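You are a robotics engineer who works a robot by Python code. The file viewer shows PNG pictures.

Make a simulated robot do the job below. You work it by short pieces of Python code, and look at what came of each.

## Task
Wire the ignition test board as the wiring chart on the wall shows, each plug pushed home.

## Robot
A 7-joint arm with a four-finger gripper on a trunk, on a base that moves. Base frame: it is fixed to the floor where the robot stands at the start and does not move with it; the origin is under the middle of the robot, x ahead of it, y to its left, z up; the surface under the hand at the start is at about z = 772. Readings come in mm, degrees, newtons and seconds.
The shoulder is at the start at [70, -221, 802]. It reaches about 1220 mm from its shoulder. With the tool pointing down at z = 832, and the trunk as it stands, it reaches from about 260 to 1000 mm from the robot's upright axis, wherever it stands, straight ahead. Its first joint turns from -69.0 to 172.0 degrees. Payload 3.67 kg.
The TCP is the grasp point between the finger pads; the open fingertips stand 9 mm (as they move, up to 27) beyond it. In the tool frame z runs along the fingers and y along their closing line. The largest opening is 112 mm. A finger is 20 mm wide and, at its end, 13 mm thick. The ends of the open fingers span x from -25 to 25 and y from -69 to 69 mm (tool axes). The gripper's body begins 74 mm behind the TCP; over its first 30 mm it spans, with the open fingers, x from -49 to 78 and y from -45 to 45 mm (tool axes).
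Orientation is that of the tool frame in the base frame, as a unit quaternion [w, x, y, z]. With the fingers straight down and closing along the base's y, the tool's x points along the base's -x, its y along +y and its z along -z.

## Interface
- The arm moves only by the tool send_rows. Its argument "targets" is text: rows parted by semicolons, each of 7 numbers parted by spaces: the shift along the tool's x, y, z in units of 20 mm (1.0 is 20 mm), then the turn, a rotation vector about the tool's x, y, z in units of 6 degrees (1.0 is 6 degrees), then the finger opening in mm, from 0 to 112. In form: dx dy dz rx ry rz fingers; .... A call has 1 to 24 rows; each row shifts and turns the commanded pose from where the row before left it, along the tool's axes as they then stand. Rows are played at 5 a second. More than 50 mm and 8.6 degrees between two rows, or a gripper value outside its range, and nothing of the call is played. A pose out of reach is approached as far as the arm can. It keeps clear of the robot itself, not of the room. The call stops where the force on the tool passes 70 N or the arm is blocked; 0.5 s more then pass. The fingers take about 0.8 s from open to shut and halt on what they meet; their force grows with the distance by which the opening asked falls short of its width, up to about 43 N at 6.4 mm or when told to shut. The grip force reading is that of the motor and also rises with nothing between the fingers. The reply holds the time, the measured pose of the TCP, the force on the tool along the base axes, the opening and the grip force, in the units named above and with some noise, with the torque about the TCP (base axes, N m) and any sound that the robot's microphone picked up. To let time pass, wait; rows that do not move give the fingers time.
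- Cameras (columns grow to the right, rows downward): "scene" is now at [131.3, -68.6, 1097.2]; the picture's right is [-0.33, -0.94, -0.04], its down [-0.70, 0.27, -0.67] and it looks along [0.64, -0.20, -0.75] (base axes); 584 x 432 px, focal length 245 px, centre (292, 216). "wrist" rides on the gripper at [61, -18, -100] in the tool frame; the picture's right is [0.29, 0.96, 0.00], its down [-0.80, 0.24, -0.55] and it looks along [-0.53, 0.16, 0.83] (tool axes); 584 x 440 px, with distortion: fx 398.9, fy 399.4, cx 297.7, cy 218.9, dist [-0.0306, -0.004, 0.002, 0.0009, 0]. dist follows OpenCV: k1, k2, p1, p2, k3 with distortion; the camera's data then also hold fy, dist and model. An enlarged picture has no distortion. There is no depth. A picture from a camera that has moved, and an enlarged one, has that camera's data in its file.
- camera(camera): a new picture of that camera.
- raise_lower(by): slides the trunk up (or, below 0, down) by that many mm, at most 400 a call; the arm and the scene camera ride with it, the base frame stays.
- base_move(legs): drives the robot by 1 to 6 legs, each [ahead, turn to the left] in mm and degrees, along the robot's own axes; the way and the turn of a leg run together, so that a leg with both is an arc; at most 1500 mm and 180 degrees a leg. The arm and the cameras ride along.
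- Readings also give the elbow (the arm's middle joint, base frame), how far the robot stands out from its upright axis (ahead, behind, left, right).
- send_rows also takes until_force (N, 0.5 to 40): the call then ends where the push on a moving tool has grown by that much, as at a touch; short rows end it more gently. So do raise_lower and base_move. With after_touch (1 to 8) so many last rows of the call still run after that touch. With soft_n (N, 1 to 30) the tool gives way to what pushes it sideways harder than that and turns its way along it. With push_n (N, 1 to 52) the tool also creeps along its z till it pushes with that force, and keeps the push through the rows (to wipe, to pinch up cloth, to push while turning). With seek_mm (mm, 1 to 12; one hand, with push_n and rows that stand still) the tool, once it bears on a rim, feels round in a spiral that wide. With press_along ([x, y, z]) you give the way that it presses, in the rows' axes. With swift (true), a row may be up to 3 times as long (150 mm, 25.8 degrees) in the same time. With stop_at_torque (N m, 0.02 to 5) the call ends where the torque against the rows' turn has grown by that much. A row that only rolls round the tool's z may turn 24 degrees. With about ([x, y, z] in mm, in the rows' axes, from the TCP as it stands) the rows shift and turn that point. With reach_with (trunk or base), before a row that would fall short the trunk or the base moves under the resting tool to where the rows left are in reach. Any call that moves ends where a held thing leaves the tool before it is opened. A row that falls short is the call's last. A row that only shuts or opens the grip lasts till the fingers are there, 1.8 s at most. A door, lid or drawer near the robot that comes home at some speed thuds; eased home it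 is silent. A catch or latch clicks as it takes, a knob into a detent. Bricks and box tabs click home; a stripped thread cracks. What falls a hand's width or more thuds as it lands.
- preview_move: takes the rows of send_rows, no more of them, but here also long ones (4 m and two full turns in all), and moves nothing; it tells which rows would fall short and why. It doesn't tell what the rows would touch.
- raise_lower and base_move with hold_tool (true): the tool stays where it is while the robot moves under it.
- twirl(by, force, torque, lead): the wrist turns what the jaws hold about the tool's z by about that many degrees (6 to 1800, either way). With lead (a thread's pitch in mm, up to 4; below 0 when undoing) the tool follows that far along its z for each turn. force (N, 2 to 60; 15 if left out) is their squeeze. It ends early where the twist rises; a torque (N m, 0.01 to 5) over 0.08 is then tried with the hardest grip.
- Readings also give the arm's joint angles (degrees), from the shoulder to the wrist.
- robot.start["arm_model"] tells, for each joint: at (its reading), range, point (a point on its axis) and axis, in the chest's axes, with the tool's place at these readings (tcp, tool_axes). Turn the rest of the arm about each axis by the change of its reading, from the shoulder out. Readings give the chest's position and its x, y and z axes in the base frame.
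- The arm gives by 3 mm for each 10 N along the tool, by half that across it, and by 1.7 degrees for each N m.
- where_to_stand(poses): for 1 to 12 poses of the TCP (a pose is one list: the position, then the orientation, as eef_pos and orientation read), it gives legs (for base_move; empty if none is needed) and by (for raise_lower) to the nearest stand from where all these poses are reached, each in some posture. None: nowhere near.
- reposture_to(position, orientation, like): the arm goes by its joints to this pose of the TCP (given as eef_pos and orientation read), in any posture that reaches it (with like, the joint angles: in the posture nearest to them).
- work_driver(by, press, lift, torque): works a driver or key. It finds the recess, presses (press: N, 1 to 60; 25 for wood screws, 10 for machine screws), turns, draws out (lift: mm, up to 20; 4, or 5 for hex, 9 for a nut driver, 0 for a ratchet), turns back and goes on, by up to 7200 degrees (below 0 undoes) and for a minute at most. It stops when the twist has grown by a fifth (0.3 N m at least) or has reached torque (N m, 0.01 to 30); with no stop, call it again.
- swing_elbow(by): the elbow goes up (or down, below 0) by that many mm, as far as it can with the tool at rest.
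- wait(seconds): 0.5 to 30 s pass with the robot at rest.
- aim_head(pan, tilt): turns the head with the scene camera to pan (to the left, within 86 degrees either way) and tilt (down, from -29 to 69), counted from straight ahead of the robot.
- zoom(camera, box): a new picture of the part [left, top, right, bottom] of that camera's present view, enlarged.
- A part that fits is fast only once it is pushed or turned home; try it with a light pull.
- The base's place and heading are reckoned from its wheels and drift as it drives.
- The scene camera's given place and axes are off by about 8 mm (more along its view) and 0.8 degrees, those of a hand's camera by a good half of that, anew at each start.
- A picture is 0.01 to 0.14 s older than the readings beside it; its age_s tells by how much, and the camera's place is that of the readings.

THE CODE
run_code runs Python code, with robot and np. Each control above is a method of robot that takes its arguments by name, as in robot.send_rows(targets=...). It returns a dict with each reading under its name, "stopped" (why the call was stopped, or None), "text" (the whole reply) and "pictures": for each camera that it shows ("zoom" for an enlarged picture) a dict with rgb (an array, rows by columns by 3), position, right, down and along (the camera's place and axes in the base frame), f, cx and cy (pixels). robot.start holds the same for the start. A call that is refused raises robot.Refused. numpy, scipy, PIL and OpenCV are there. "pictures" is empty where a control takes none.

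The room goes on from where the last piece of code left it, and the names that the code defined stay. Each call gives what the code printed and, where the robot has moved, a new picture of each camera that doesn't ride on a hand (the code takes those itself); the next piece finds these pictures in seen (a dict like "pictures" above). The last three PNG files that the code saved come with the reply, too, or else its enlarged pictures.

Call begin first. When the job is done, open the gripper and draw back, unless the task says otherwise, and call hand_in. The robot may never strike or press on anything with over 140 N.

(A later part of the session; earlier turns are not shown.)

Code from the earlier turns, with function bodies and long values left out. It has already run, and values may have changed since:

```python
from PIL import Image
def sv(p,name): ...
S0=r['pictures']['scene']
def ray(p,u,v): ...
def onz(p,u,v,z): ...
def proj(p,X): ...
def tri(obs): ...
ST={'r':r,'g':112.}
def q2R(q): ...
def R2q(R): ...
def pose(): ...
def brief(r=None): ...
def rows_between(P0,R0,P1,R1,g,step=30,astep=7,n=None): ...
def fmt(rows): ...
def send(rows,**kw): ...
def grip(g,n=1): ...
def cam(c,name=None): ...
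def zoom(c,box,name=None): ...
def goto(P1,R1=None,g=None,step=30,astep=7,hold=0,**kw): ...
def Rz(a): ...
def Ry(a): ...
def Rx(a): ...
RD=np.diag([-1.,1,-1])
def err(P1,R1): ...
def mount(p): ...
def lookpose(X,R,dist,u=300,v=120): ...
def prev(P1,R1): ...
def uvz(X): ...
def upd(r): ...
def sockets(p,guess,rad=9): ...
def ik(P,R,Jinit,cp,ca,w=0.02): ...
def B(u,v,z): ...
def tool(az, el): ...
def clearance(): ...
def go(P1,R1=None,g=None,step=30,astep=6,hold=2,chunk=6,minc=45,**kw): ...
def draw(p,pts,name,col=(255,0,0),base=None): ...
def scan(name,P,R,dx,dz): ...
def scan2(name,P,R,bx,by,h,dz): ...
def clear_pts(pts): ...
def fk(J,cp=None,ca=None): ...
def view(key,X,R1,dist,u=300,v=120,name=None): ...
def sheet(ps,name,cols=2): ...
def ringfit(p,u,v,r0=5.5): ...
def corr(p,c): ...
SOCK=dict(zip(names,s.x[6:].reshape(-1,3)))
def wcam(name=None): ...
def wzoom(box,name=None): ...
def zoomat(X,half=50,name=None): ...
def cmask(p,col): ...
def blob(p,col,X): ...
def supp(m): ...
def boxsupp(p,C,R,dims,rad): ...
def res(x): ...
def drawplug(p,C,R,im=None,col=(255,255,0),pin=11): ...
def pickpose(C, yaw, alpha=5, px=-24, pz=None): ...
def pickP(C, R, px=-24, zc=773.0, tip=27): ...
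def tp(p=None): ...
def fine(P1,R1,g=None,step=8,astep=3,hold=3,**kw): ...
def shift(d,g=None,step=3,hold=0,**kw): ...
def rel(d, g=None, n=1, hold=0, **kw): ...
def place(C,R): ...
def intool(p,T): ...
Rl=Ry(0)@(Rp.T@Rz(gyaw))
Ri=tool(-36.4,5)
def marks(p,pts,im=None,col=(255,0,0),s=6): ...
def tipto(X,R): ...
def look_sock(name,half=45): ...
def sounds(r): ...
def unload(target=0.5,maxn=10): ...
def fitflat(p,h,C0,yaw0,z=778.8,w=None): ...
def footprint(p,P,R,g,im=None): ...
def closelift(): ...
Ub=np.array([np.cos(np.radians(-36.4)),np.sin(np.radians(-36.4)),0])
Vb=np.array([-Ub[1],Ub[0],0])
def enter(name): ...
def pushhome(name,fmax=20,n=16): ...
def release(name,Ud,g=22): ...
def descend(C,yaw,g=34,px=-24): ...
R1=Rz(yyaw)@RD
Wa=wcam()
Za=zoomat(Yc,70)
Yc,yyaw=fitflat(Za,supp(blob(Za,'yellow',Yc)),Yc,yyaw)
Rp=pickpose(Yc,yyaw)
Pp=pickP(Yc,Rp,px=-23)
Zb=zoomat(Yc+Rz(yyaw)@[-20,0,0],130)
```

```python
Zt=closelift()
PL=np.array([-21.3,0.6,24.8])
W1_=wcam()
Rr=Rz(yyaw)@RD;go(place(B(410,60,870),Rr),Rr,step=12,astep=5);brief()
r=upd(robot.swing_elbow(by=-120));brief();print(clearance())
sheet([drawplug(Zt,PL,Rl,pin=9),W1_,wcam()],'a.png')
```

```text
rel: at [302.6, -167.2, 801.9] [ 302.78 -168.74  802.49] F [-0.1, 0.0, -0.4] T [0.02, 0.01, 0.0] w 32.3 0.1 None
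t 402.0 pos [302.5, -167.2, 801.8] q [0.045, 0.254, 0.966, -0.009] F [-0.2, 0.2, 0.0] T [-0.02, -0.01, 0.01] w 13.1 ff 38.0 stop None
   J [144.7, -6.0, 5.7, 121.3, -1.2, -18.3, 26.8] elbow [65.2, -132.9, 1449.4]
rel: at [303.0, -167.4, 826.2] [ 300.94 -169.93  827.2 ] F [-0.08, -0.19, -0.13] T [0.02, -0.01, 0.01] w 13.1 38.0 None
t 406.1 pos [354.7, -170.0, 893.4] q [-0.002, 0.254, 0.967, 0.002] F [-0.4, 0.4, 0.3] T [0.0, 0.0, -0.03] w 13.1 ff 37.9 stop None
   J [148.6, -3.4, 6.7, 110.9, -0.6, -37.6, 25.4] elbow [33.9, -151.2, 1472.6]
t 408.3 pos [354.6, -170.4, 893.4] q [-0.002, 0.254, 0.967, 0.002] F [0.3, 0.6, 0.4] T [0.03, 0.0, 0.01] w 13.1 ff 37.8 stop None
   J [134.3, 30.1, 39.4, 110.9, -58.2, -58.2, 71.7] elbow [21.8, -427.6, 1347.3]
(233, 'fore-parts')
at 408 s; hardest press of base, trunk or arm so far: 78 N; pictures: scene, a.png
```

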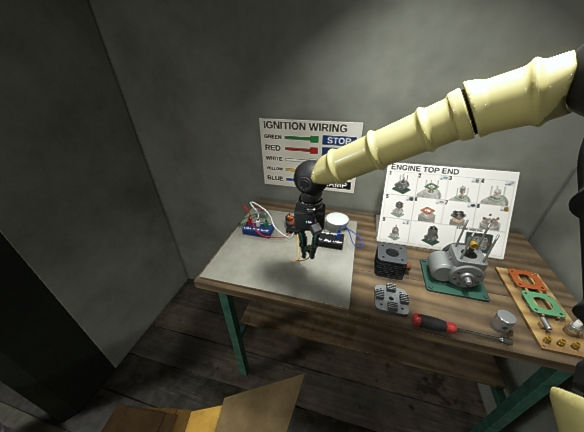

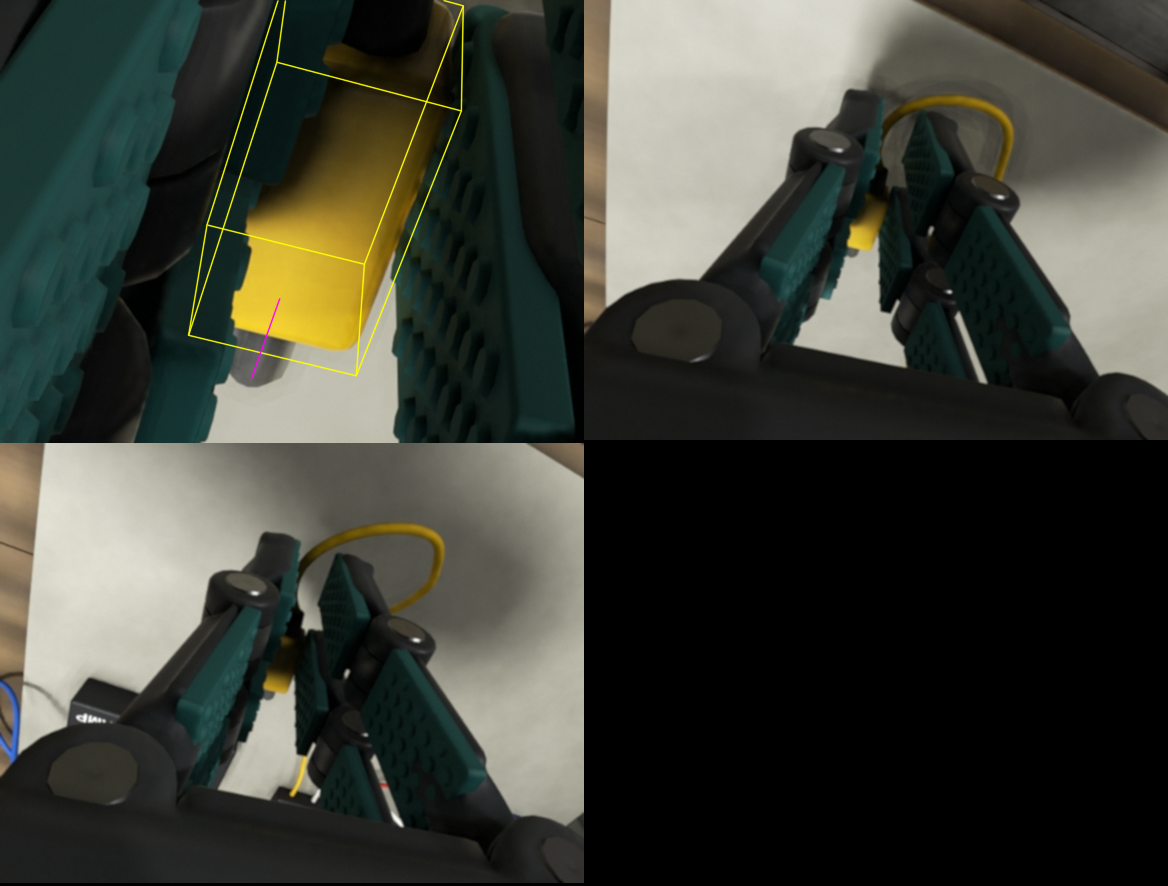

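```python
PL=np.array([-21.0,0.5,24.8]);TIP=PL+Rl[:,0]*22.3
def sz(X,h=55):
    S=cam('scene');u,v=proj(S,X)[0];return zoom('scene',[u-h,v-h*0.74,u+h,v+h*0.74])
Rr=Rz(55)@RD;go(place(B(430,70,890),Rr),Rr,step=15,astep=7);brief()
Z1_=sz(B(450,70,850))
Rr=tool(-36.4,88);go(place(B(440,60,900),Rr),Rr,step=15,astep=7);brief()
Z2_=sz(B(450,70,850))
Rr=tool(-36.4,45);go(place(B(470,30,890),Rr),Rr,step=15,astep=5);brief();print(clearance())
Z3_=sz(B(470,70,850))
sheet([Z1_,Z2_,Z3_,wcam()],'a.png')
```

```text
t 412.3 pos [383.0, -200.6, 917.1] q [0.002, -0.462, 0.887, 0.003] F [-0.1, 0.8, 0.2] T [-0.03, -0.04, -0.02] w 13.1 ff 38.0 stop None
   J [125.9, 37.9, 52.1, 105.9, -65.5, -70.4, -12.5] elbow [20.4, -486.8, 1280.6]
t 416.4 pos [413.6, -208.0, 924.8] q [0.007, 0.95, -0.312, 0.018] F [0.0, -0.1, -0.5] T [-0.01, 0.02, 0.02] w 13.1 ff 38.1 stop None
   J [119.0, 39.3, 61.6, 101.9, -72.0, -77.1, -100.4] elbow [38.7, -499.0, 1240.2]
t 419.3 pos [405.2, -237.4, 921.9] q [0.121, 0.879, -0.287, 0.362] F [0.5, -0.3, 0.4] T [-0.01, -0.03, 0.0] w 13.1 ff 38.0 stop None
   J [125.8, 39.1, 50.8, 122.3, -119.8, -75.0, -68.8] elbow [17.0, -494.1, 1281.5]
(183, 'fore-parts')
at 419 s; hardest press of base, trunk or arm so far: 78 N; pictures: scene, a.png
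```

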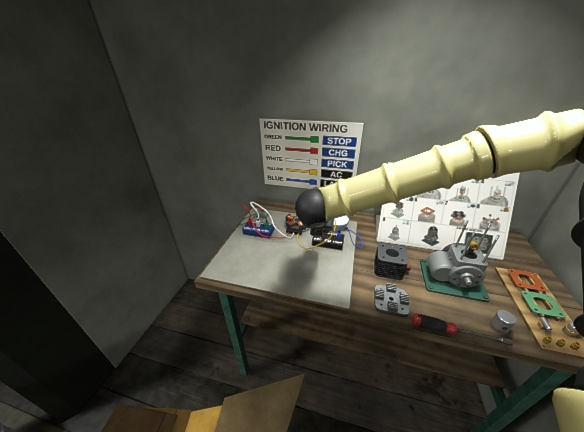

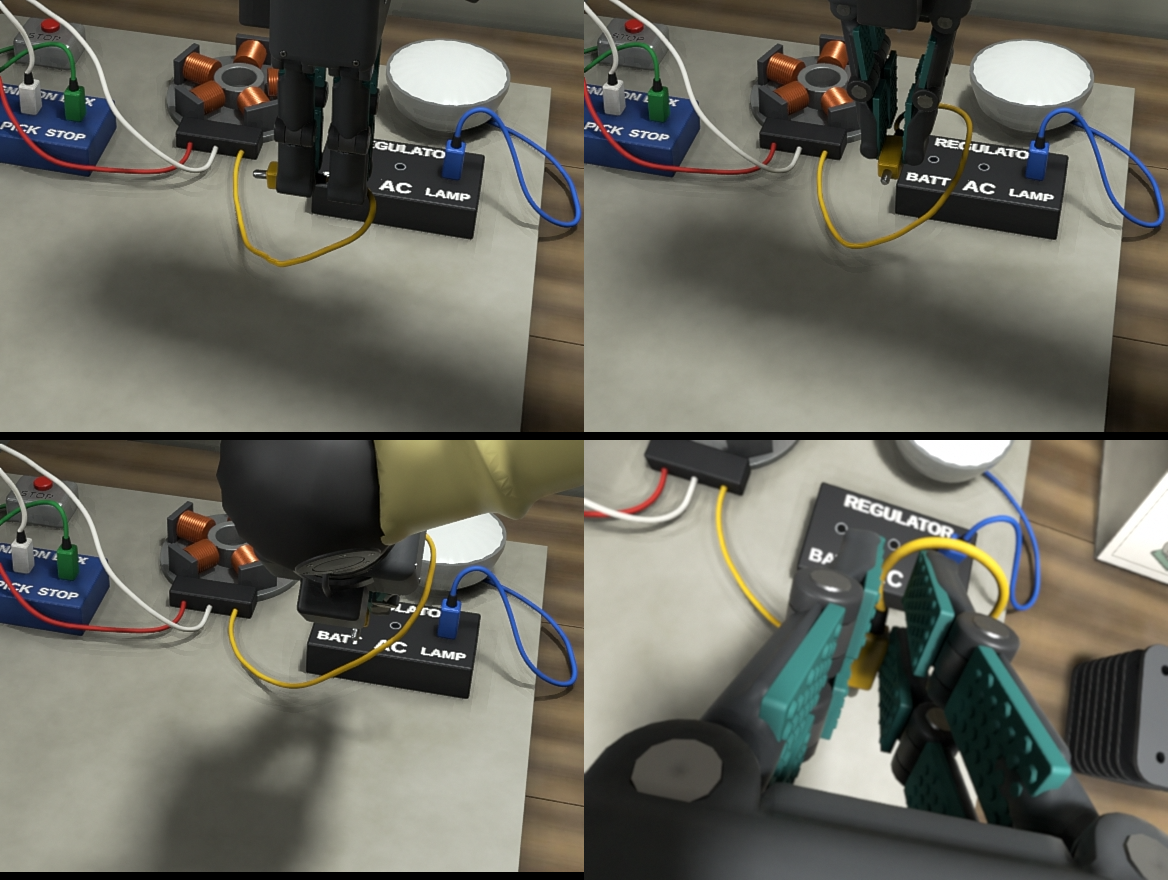

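```python
X=SOCK['AC']
r=upd(robot.swing_elbow(by=40));brief()
print(prev(tipto(X+[0,0,-10],Ri),Ri))
go(tipto(X-65*Ub+[0,0,45],Ri),Ri,step=12,astep=4,minc=30);brief();print(clearance())
Z1_=sz(B(480,40,820));W1_=wcam()
fine(tipto(X-30*Ub+[0,0,22],Ri),Ri,until_force=4);brief()
Z2_=sz(B(480,40,820))
sheet([Z1_,W1_,Z2_,wcam()],'a.png')
```

```text
t 420.0 pos [405.0, -237.0, 922.2] q [0.122, 0.878, -0.287, 0.363] F [0.2, -0.1, -0.3] T [-0.01, -0.01, -0.04] w 13.1 ff 37.7 stop None
   J [130.4, 35.9, 44.9, 122.3, -118.2, -70.5, -66.2] elbow [15.4, -473.3, 1310.7]
every row is in reach
t 422.9 pos [405.9, -256.2, 890.7] q [0.209, 0.701, -0.229, 0.642] F [0.3, -0.5, 0.6] T [-0.02, -0.01, 0.0] w 13.1 ff 37.7 stop None
   J [123.3, 23.7, 30.2, 126.6, -158.5, -97.1, -35.7] elbow [102.6, -396.4, 1288.6]
(85, 'fore-parts')
fine: at [ 433.33 -275.94  866.66] err [-0.93  1.45 -1.32] [ 0.12  0.04 -0.14] F [-0.1, -0.28, -0.14] T [-0.02, 0.0, 0.02] w 13.1 None
t 425.3 pos [434.5, -275.2, 866.3] q [0.213, 0.7, -0.232, 0.641] F [-0.4, -0.1, -0.3] T [-0.02, 0.0, 0.02] w 13.1 ff 38.2 stop None
   J [124.8, 14.8, 21.4, 121.7, -154.9, -90.7, -25.9] elbow [133.4, -328.2, 1312.2]
at 425 s; hardest press of base, trunk or arm so far: 78 N; pictures: scene, a.png
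```

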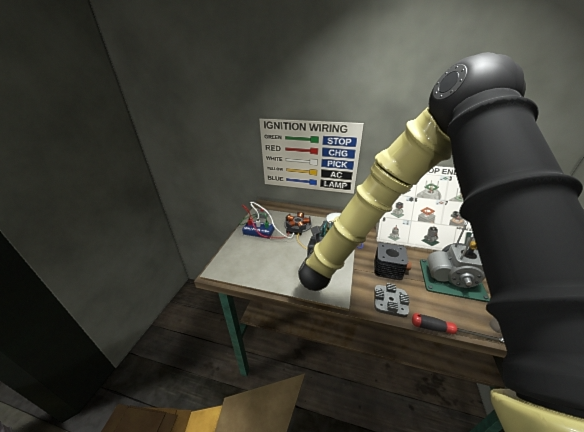

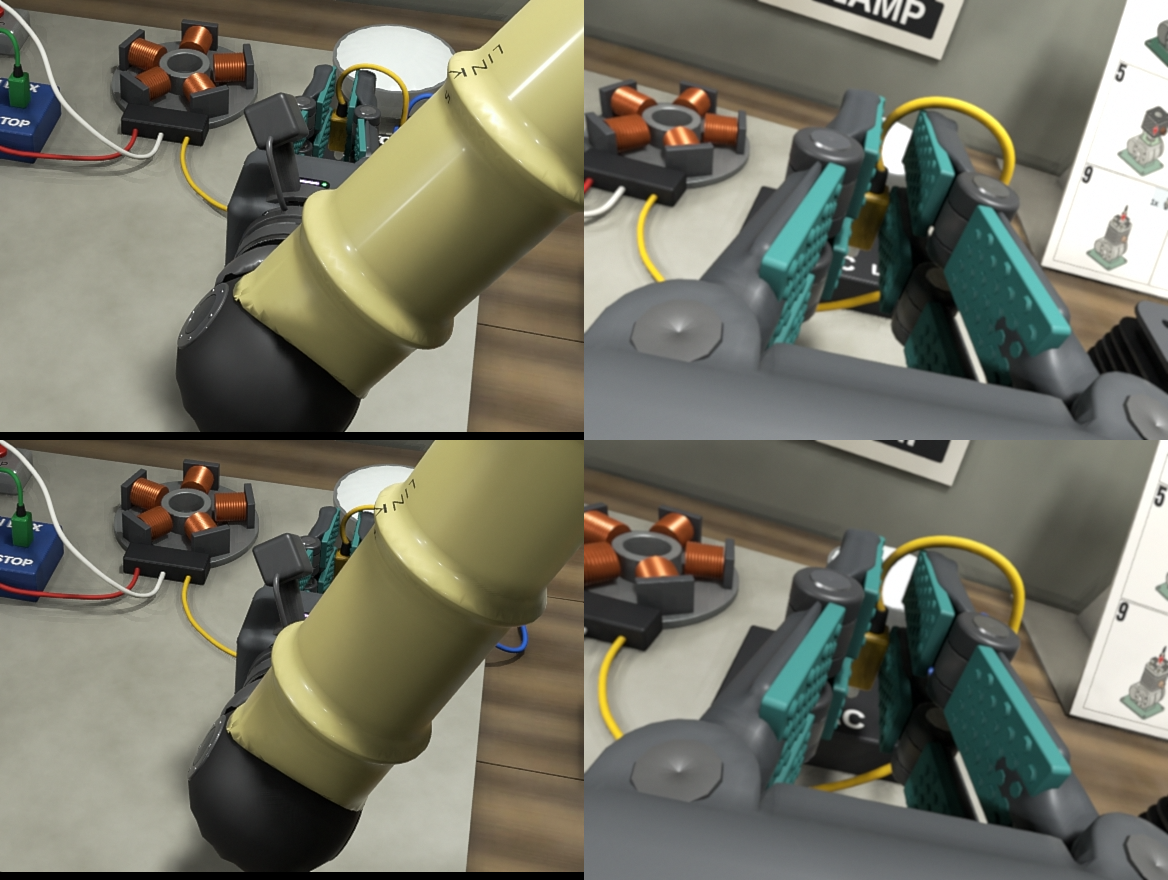

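```python
fine(tipto(X-12*Ub+[0,0,9],Ri),Ri,step=4,until_force=4)
fine(tipto(X-0.5*Ub+[0,0,7],Ri),Ri,step=3,until_force=4);brief();print(clearance())
Zb,ib=look_sock('AC',45)
sheet([ib,wcam()],'a.png')
```

```text
fine: at [ 448.76 -289.95  854.9 ] err [ 0.02 -1.88 -0.08] [-0.05  0.09 -0.06] F [0.37, 0.07, -0.29] T [0.02, -0.03, 0.02] w 13.1 None
fine: at [ 459.77 -293.46  853.42] err [1.77 1.43 0.44] [ 0.07  0.04 -0.11] F [0.25, 0.13, -0.01] T [0.0, 0.03, -0.01] w 13.1 None
t 428.9 pos [458.7, -292.1, 851.6] q [0.213, 0.7, -0.232, 0.641] F [0.1, -0.3, -0.9] T [0.0, 0.03, -0.01] w 13.1 ff 38.1 stop None
   J [123.3, 14.6, 20.0, 117.8, -156.1, -87.9, -25.7] elbow [137.8, -328.6, 1300.5]
(49, 'fore-table')
tip [ 477.83 -307.42  808.01] rel sock (u,v,z) [0.11 2.19 7.41] axis [-0.  0. -1.]
at 429 s; hardest press of base, trunk or arm so far: 78 N; pictures: scene, a.png
```

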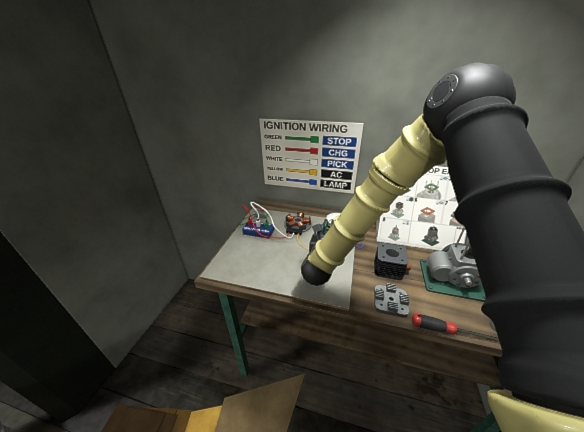

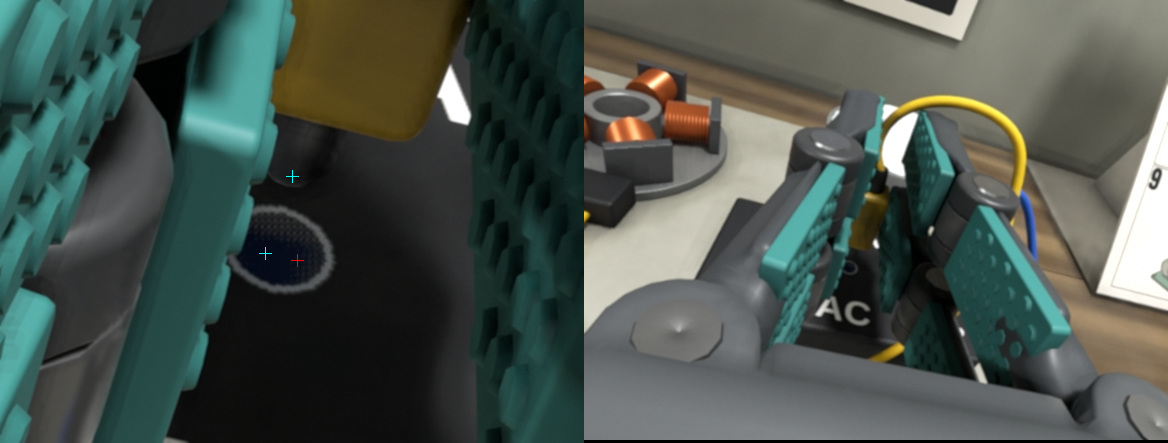

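```python
rel(-0.1*Ub-0.75*Vb+[0,0,-3],hold=1)
i1=enter('AC')
sheet([i1,wcam()],'a.png')
```

```text
rel: at [459.0, -293.5, 848.7] [ 458.65 -295.26  849.99] F [-0.4, 0.0, 0.2] T [-0.05, 0.01, -0.02] w 13.1 37.7 None
rel: at [457.4, -293.1, 842.5] [ 458.44 -293.95  842.17] F [0.1, 1.0, 0.8] T [-0.01, -0.03, 0.02] w 13.1 37.9 stopped in row 10: the force on the tool changed by as much as was asked; the commanded pose now lies on the row's line, as far along as the tool got
rel: at [457.4, -293.1, 842.6] [ 458.43 -294.02  842.23] F [0.12, 0.44, 0.72] T [-0.03, -0.01, -0.01] w 13.1 38.0 None
tip [ 476.59 -308.08  796.9 ] rel sock (u,v,z) [-0.55  0.94 -3.7 ] axis [ 0. -0. -1.]
at 433 s; hardest press of base, trunk or arm so far: 78 N; pictures: scene, a.png
```

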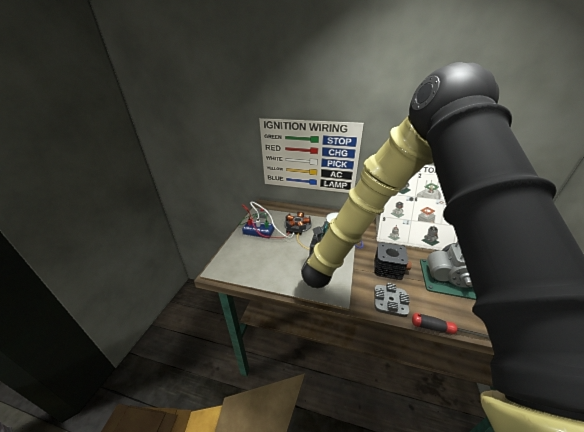

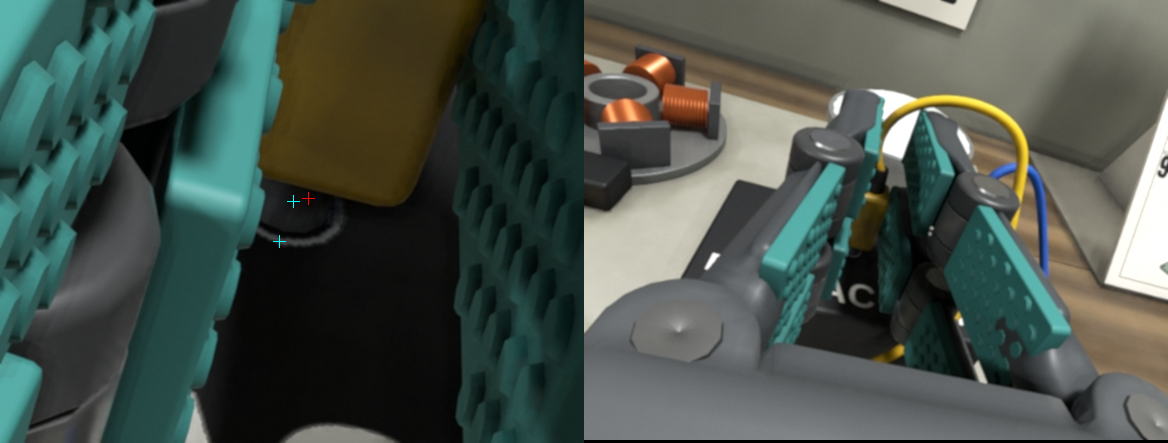

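```python
i1,h=pushhome('AC');print(h)
sheet([i1,wcam()],'a.png')
```

```text
rel: at [457.3, -293.0, 842.5] [ 458.28 -293.99  842.15] F [-1.04, 0.4, 3.6] T [-0.07, -0.03, 0.03] w 13.1 38.0 None
rel: at [460.2, -293.4, 842.2] [ 457.55 -293.47  842.58] F [-0.59, 0.63, 5.39] T [-0.08, -0.09, 0.01] w 13.1 37.8 None
rel: at [460.2, -293.4, 841.7] [ 458.45 -295.36  841.67] F [-0.42, 0.01, 6.91] T [-0.07, -0.13, -0.04] w 13.1 37.6 None
rel: at [458.0, -292.0, 841.3] [ 456.4  -294.33  841.49] F [-1.05, -0.06, 8.73] T [-0.12, -0.08, 0.01] w 13.1 38.1 None
rel: at [457.8, -293.1, 840.6] [ 457.47 -293.97  840.21] F [-2.95, 0.53, 12.21] T [-0.1, -0.1, -0.03] w 13.1 38.4 None
rel: at [457.4, -293.8, 837.9] [ 457.73 -294.18  837.77] F [-2.68, 0.74, 8.31] T [-0.09, -0.08, -0.03] w 13.1 37.5 None
rel: at [458.5, -292.6, 835.7] [ 457.14 -294.32  837.44] F [-2.77, 0.6, 8.73] T [-0.11, -0.03, -0.01] w 13.1 37.9 None
['heard: snap']
rel: at [458.3, -292.5, 835.3] [ 457.18 -295.22  836.07] F [-0.39, -0.45, 10.9] T [-0.1, -0.12, -0.01] w 13.1 37.6 None
rel: at [458.2, -292.4, 835.2] [ 457.01 -295.65  835.32] F [-3.21, 0.19, 16.57] T [-0.15, -0.14, -0.04] w 13.1 37.9 None
rel: at [458.4, -293.2, 834.7] [ 456.33 -294.26  836.67] F [-3.04, 0.34, 19.57] T [-0.19, -0.14, -0.03] w 13.1 38.1 None
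rel: at [458.4, -293.1, 834.7] [ 457.62 -295.18  835.77] F [-3.88, -0.15, 22.78] T [-0.21, -0.2, -0.07] w 13.1 38.2 None
tip [ 476.42 -309.77  790.87] rel sock (u,v,z) [ 0.26 -0.55 -9.73] axis [ 0.02 -0.01 -1.  ]
['heard: snap']
at 443 s; hardest press of base, trunk or arm so far: 78 N; pictures: scene, a.png
```

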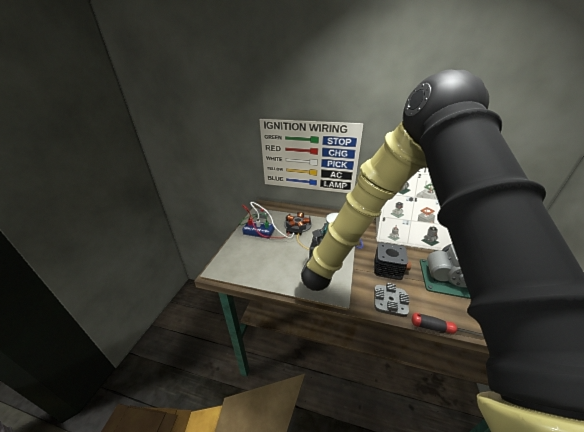

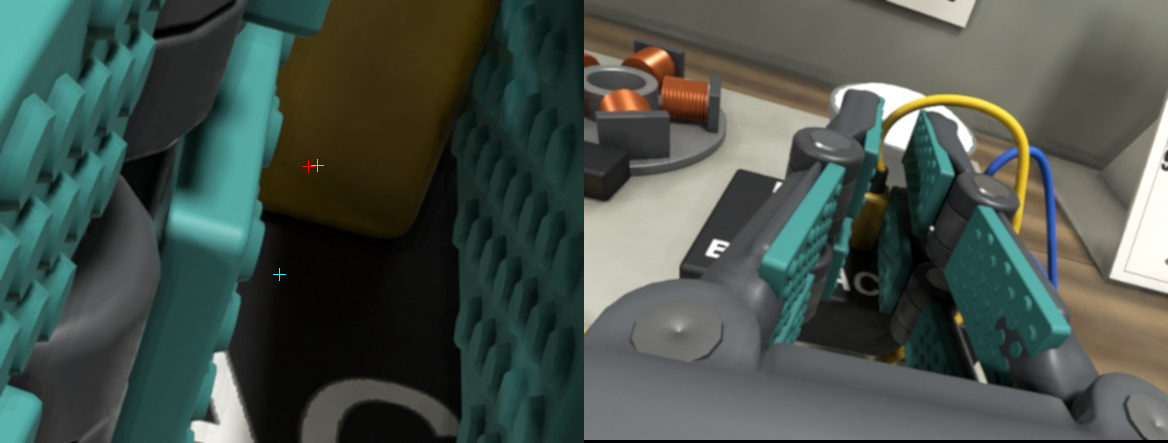

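```python
unload(0.3)
r=send([[0,0,0,0,0,0,x] for x in (12,16,20,20)]);brief()
r=rel(-35*Ub+[0,0,3],n=7,hold=1,until_force=3)
W1_=wcam()
if not r['stopped']: r=rel(-35*Ub+[0,0,10],n=7,hold=1,until_force=3)
brief()
sheet([W1_,wcam()],'a.png')
```

```text
rel: at [458.6, -293.3, 834.8] [ 457.33 -293.09  835.79] F [-2.54, 0.6, 13.4] T [-0.15, -0.12, -0.06] w 13.1 37.4 None
[]
rel: at [458.8, -293.4, 835.0] [ 458.88 -295.43  836.59] F [-2.43, 0.74, 5.09] T [-0.06, -0.05, -0.01] w 13.1 38.2 None
[]
rel: at [458.9, -293.5, 835.1] [ 458.5  -295.07  835.95] F [-2.8, 1.39, 2.69] T [-0.01, -0.04, 0.02] w 13.1 37.9 None
[]
rel: at [458.9, -293.0, 836.6] [ 457.79 -294.81  835.48] F [-2.46, 1.41, 0.18] T [0.06, 0.02, -0.01] w 13.1 38.0 None
[]
t 448.6 pos [459.0, -294.2, 836.1] q [0.212, 0.701, -0.231, 0.641] F [0.1, -0.7, 0.7] T [-0.02, 0.0, 0.01] w 19.9 ff 0.2 stop None
   J [122.6, 11.5, 17.3, 117.1, -155.2, -87.1, -21.9] elbow [155.7, -305.6, 1295.9]
rel: at [432.8, -273.8, 838.0] [ 431.45 -276.6   838.05] F [-0.4, 0.2, -0.2] T [0.0, -0.01, 0.01] w 19.9 0.1 None
rel: at [403.4, -252.9, 847.8] [ 402.42 -254.22  848.32] F [-0.7, -0.5, -0.1] T [0.0, 0.04, 0.02] w 19.9 0.0 None
t 452.6 pos [403.4, -252.9, 847.8] q [0.212, 0.7, -0.23, 0.642] F [-0.7, -0.5, -0.1] T [0.0, 0.04, 0.02] w 19.9 ff 0.0 stop None
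   J [125.4, 6.8, 17.6, 125.1, -150.4, -92.2, -17.0] elbow [153.4, -263.0, 1322.0]
at 453 s; hardest press of base, trunk or arm so far: 78 N; pictures: scene, a.png
```

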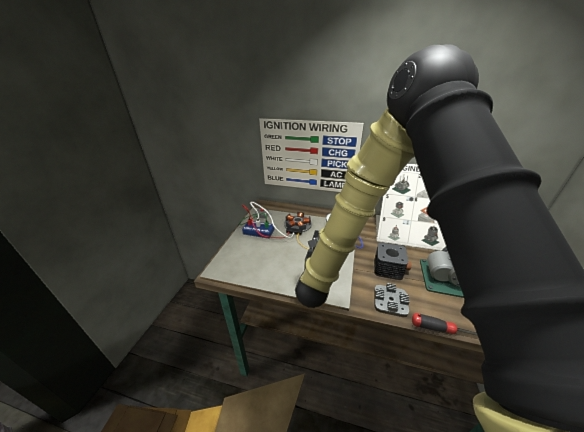

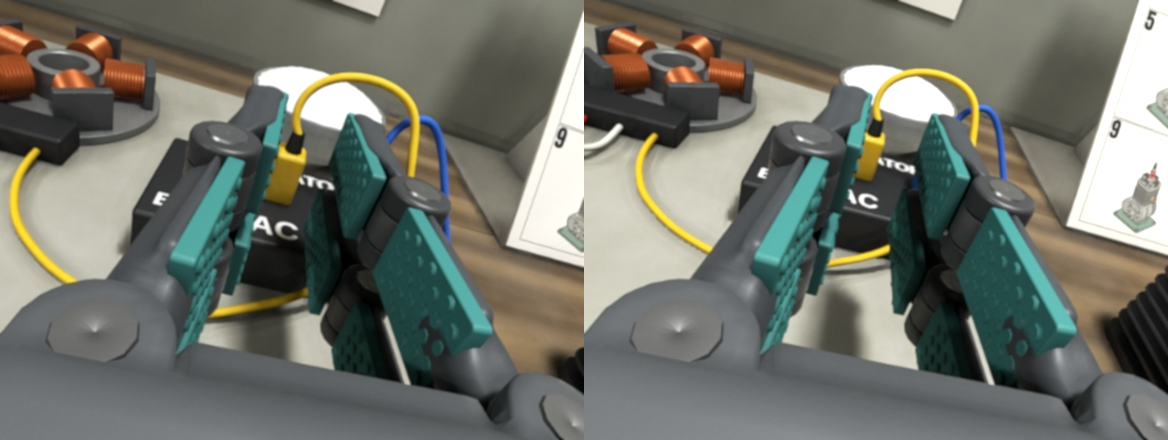

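```python
go(B(455,15,865),tool(-36.4,8),g=100,step=10,astep=4,minc=30,hold=3)
A1=wcam();A2=zoomat((SOCK['AC']+SOCK['LAMP'])/2+[0,0,10],80)
go(B(430,150,890),tool(-36.4,10),step=25,minc=30)
go(B(445,290,865),tool(-36.4,8),step=25,minc=30,hold=3);brief()
A3=wcam();A4=zoomat(SOCK['PICK']+[0,0,10],95)
sheet([A1,A2,A3,A4],'a.png')
```

```text
t 457.7 pos [529.9, -6.6, 865.2] q [0.202, 0.718, -0.235, 0.623] F [-0.3, -0.2, -0.1] T [-0.02, 0.01, 0.0] w 100.1 ff 0.1 stop None
   J [121.2, -9.5, 35.1, 102.4, -130.5, -87.4, -32.2] elbow [192.4, -111.0, 1287.7]
at 458 s; hardest press of base, trunk or arm so far: 78 N; pictures: scene, a.png
```

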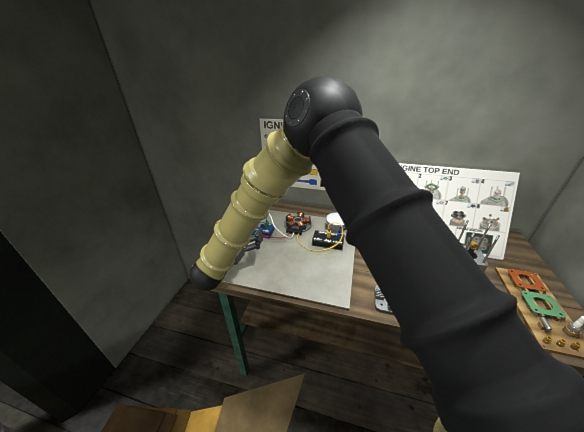

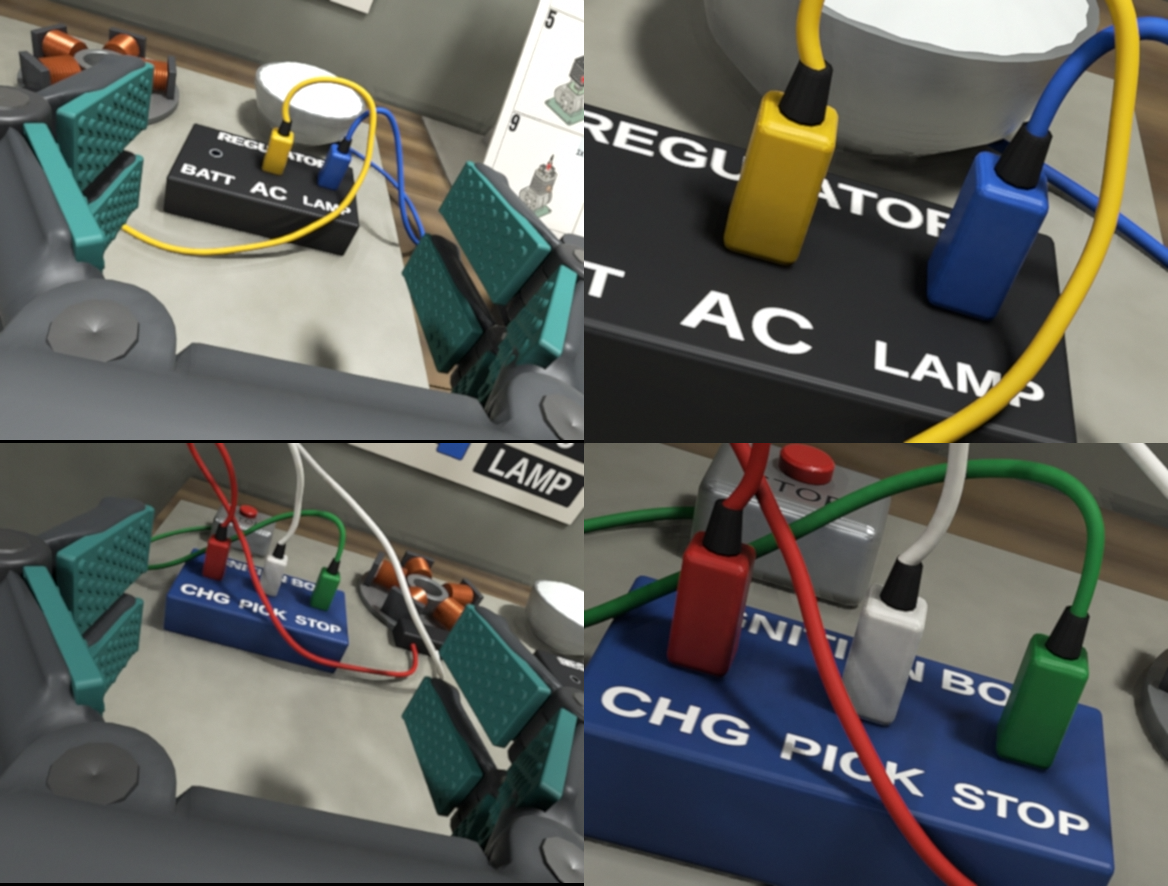

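```python
go(B(370,290,960),tool(-36.4,40),g=112,step=25,astep=6,minc=30)
go(B(230,330,1080),tool(-20,80),step=25,astep=6);brief();print(clearance())
r=upd(robot.wait(seconds=6));print(r['text'])
S=cam('scene')
u,v=proj(S,B(570,150,820))[0];Z1_=zoom('scene',[u-70,v-52,u+70,v+52])
pts=[[303.2,-443.1,830.5],[189.8,-369.7,765],[434,-490,770]]
S0c=np.array(Image.fromarray(S0['rgb']).crop((400,100,584,340)).resize((368,480)))
sheet([Z1_,marks(S,pts)],'a.png')
```

```text
t 461.9 pos [374.9, 144.5, 1079.3] q [0.015, 0.981, -0.174, 0.088] F [-0.7, 0.7, 0.3] T [0.03, -0.03, 0.03] w 112.2 ff 0.1 stop None
   J [127.9, 10.8, 75.0, 98.0, -64.0, -79.5, -91.2] elbow [124.1, -271.0, 1358.6]
(322, 'sh-parts')
time: 467.9
eef_pos: [375.3, 144.4, 1079.0]
orientation: [0.015, 0.981, -0.174, 0.088]
ft_force: [1.0, -0.5, -0.1]
mean force: [-0.06, -0.08, 0.03]
torque: [0.04, 0.0, -0.03]
grip_width: 112.2
finger_force: 0.0
joint angles: [127.9, 10.8, 75.0, 97.9, -64.0, -79.4, -91.2]
elbow: [124.1, -271.0, 1358.6]
trunk travel left (down, up): [-498.0, 342.0]
robot x, y, heading: [-291.1, 111.3, -11.8]
stands out: [712.0, 280.0, 300.0, 358.0]
chest position: [-293.0, 109.1, 1048.3]
chest axes: [[0.9785, -0.2062, -0.0002], [0.2062, 0.9785, 0.0002], [0.0002, -0.0002, 1.0]]
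head pan, tilt: [-8.0, 32.9]
hardest press of base, trunk or arm so far: 78 N
stops so far: 1
at 468 s; hardest press of base, trunk or arm so far: 78 N; pictures: scene, a.png
```

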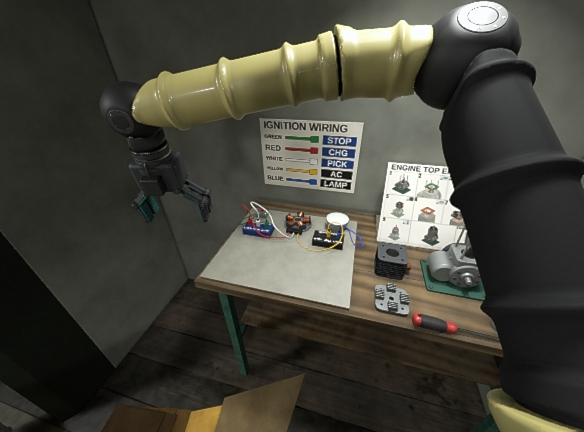

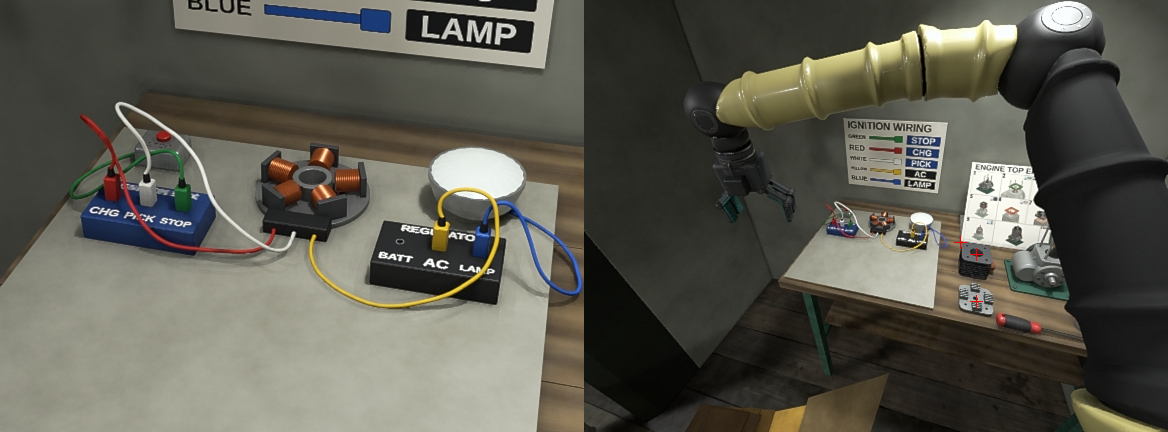

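Request:
hand_in()

```text
Handed in.
```

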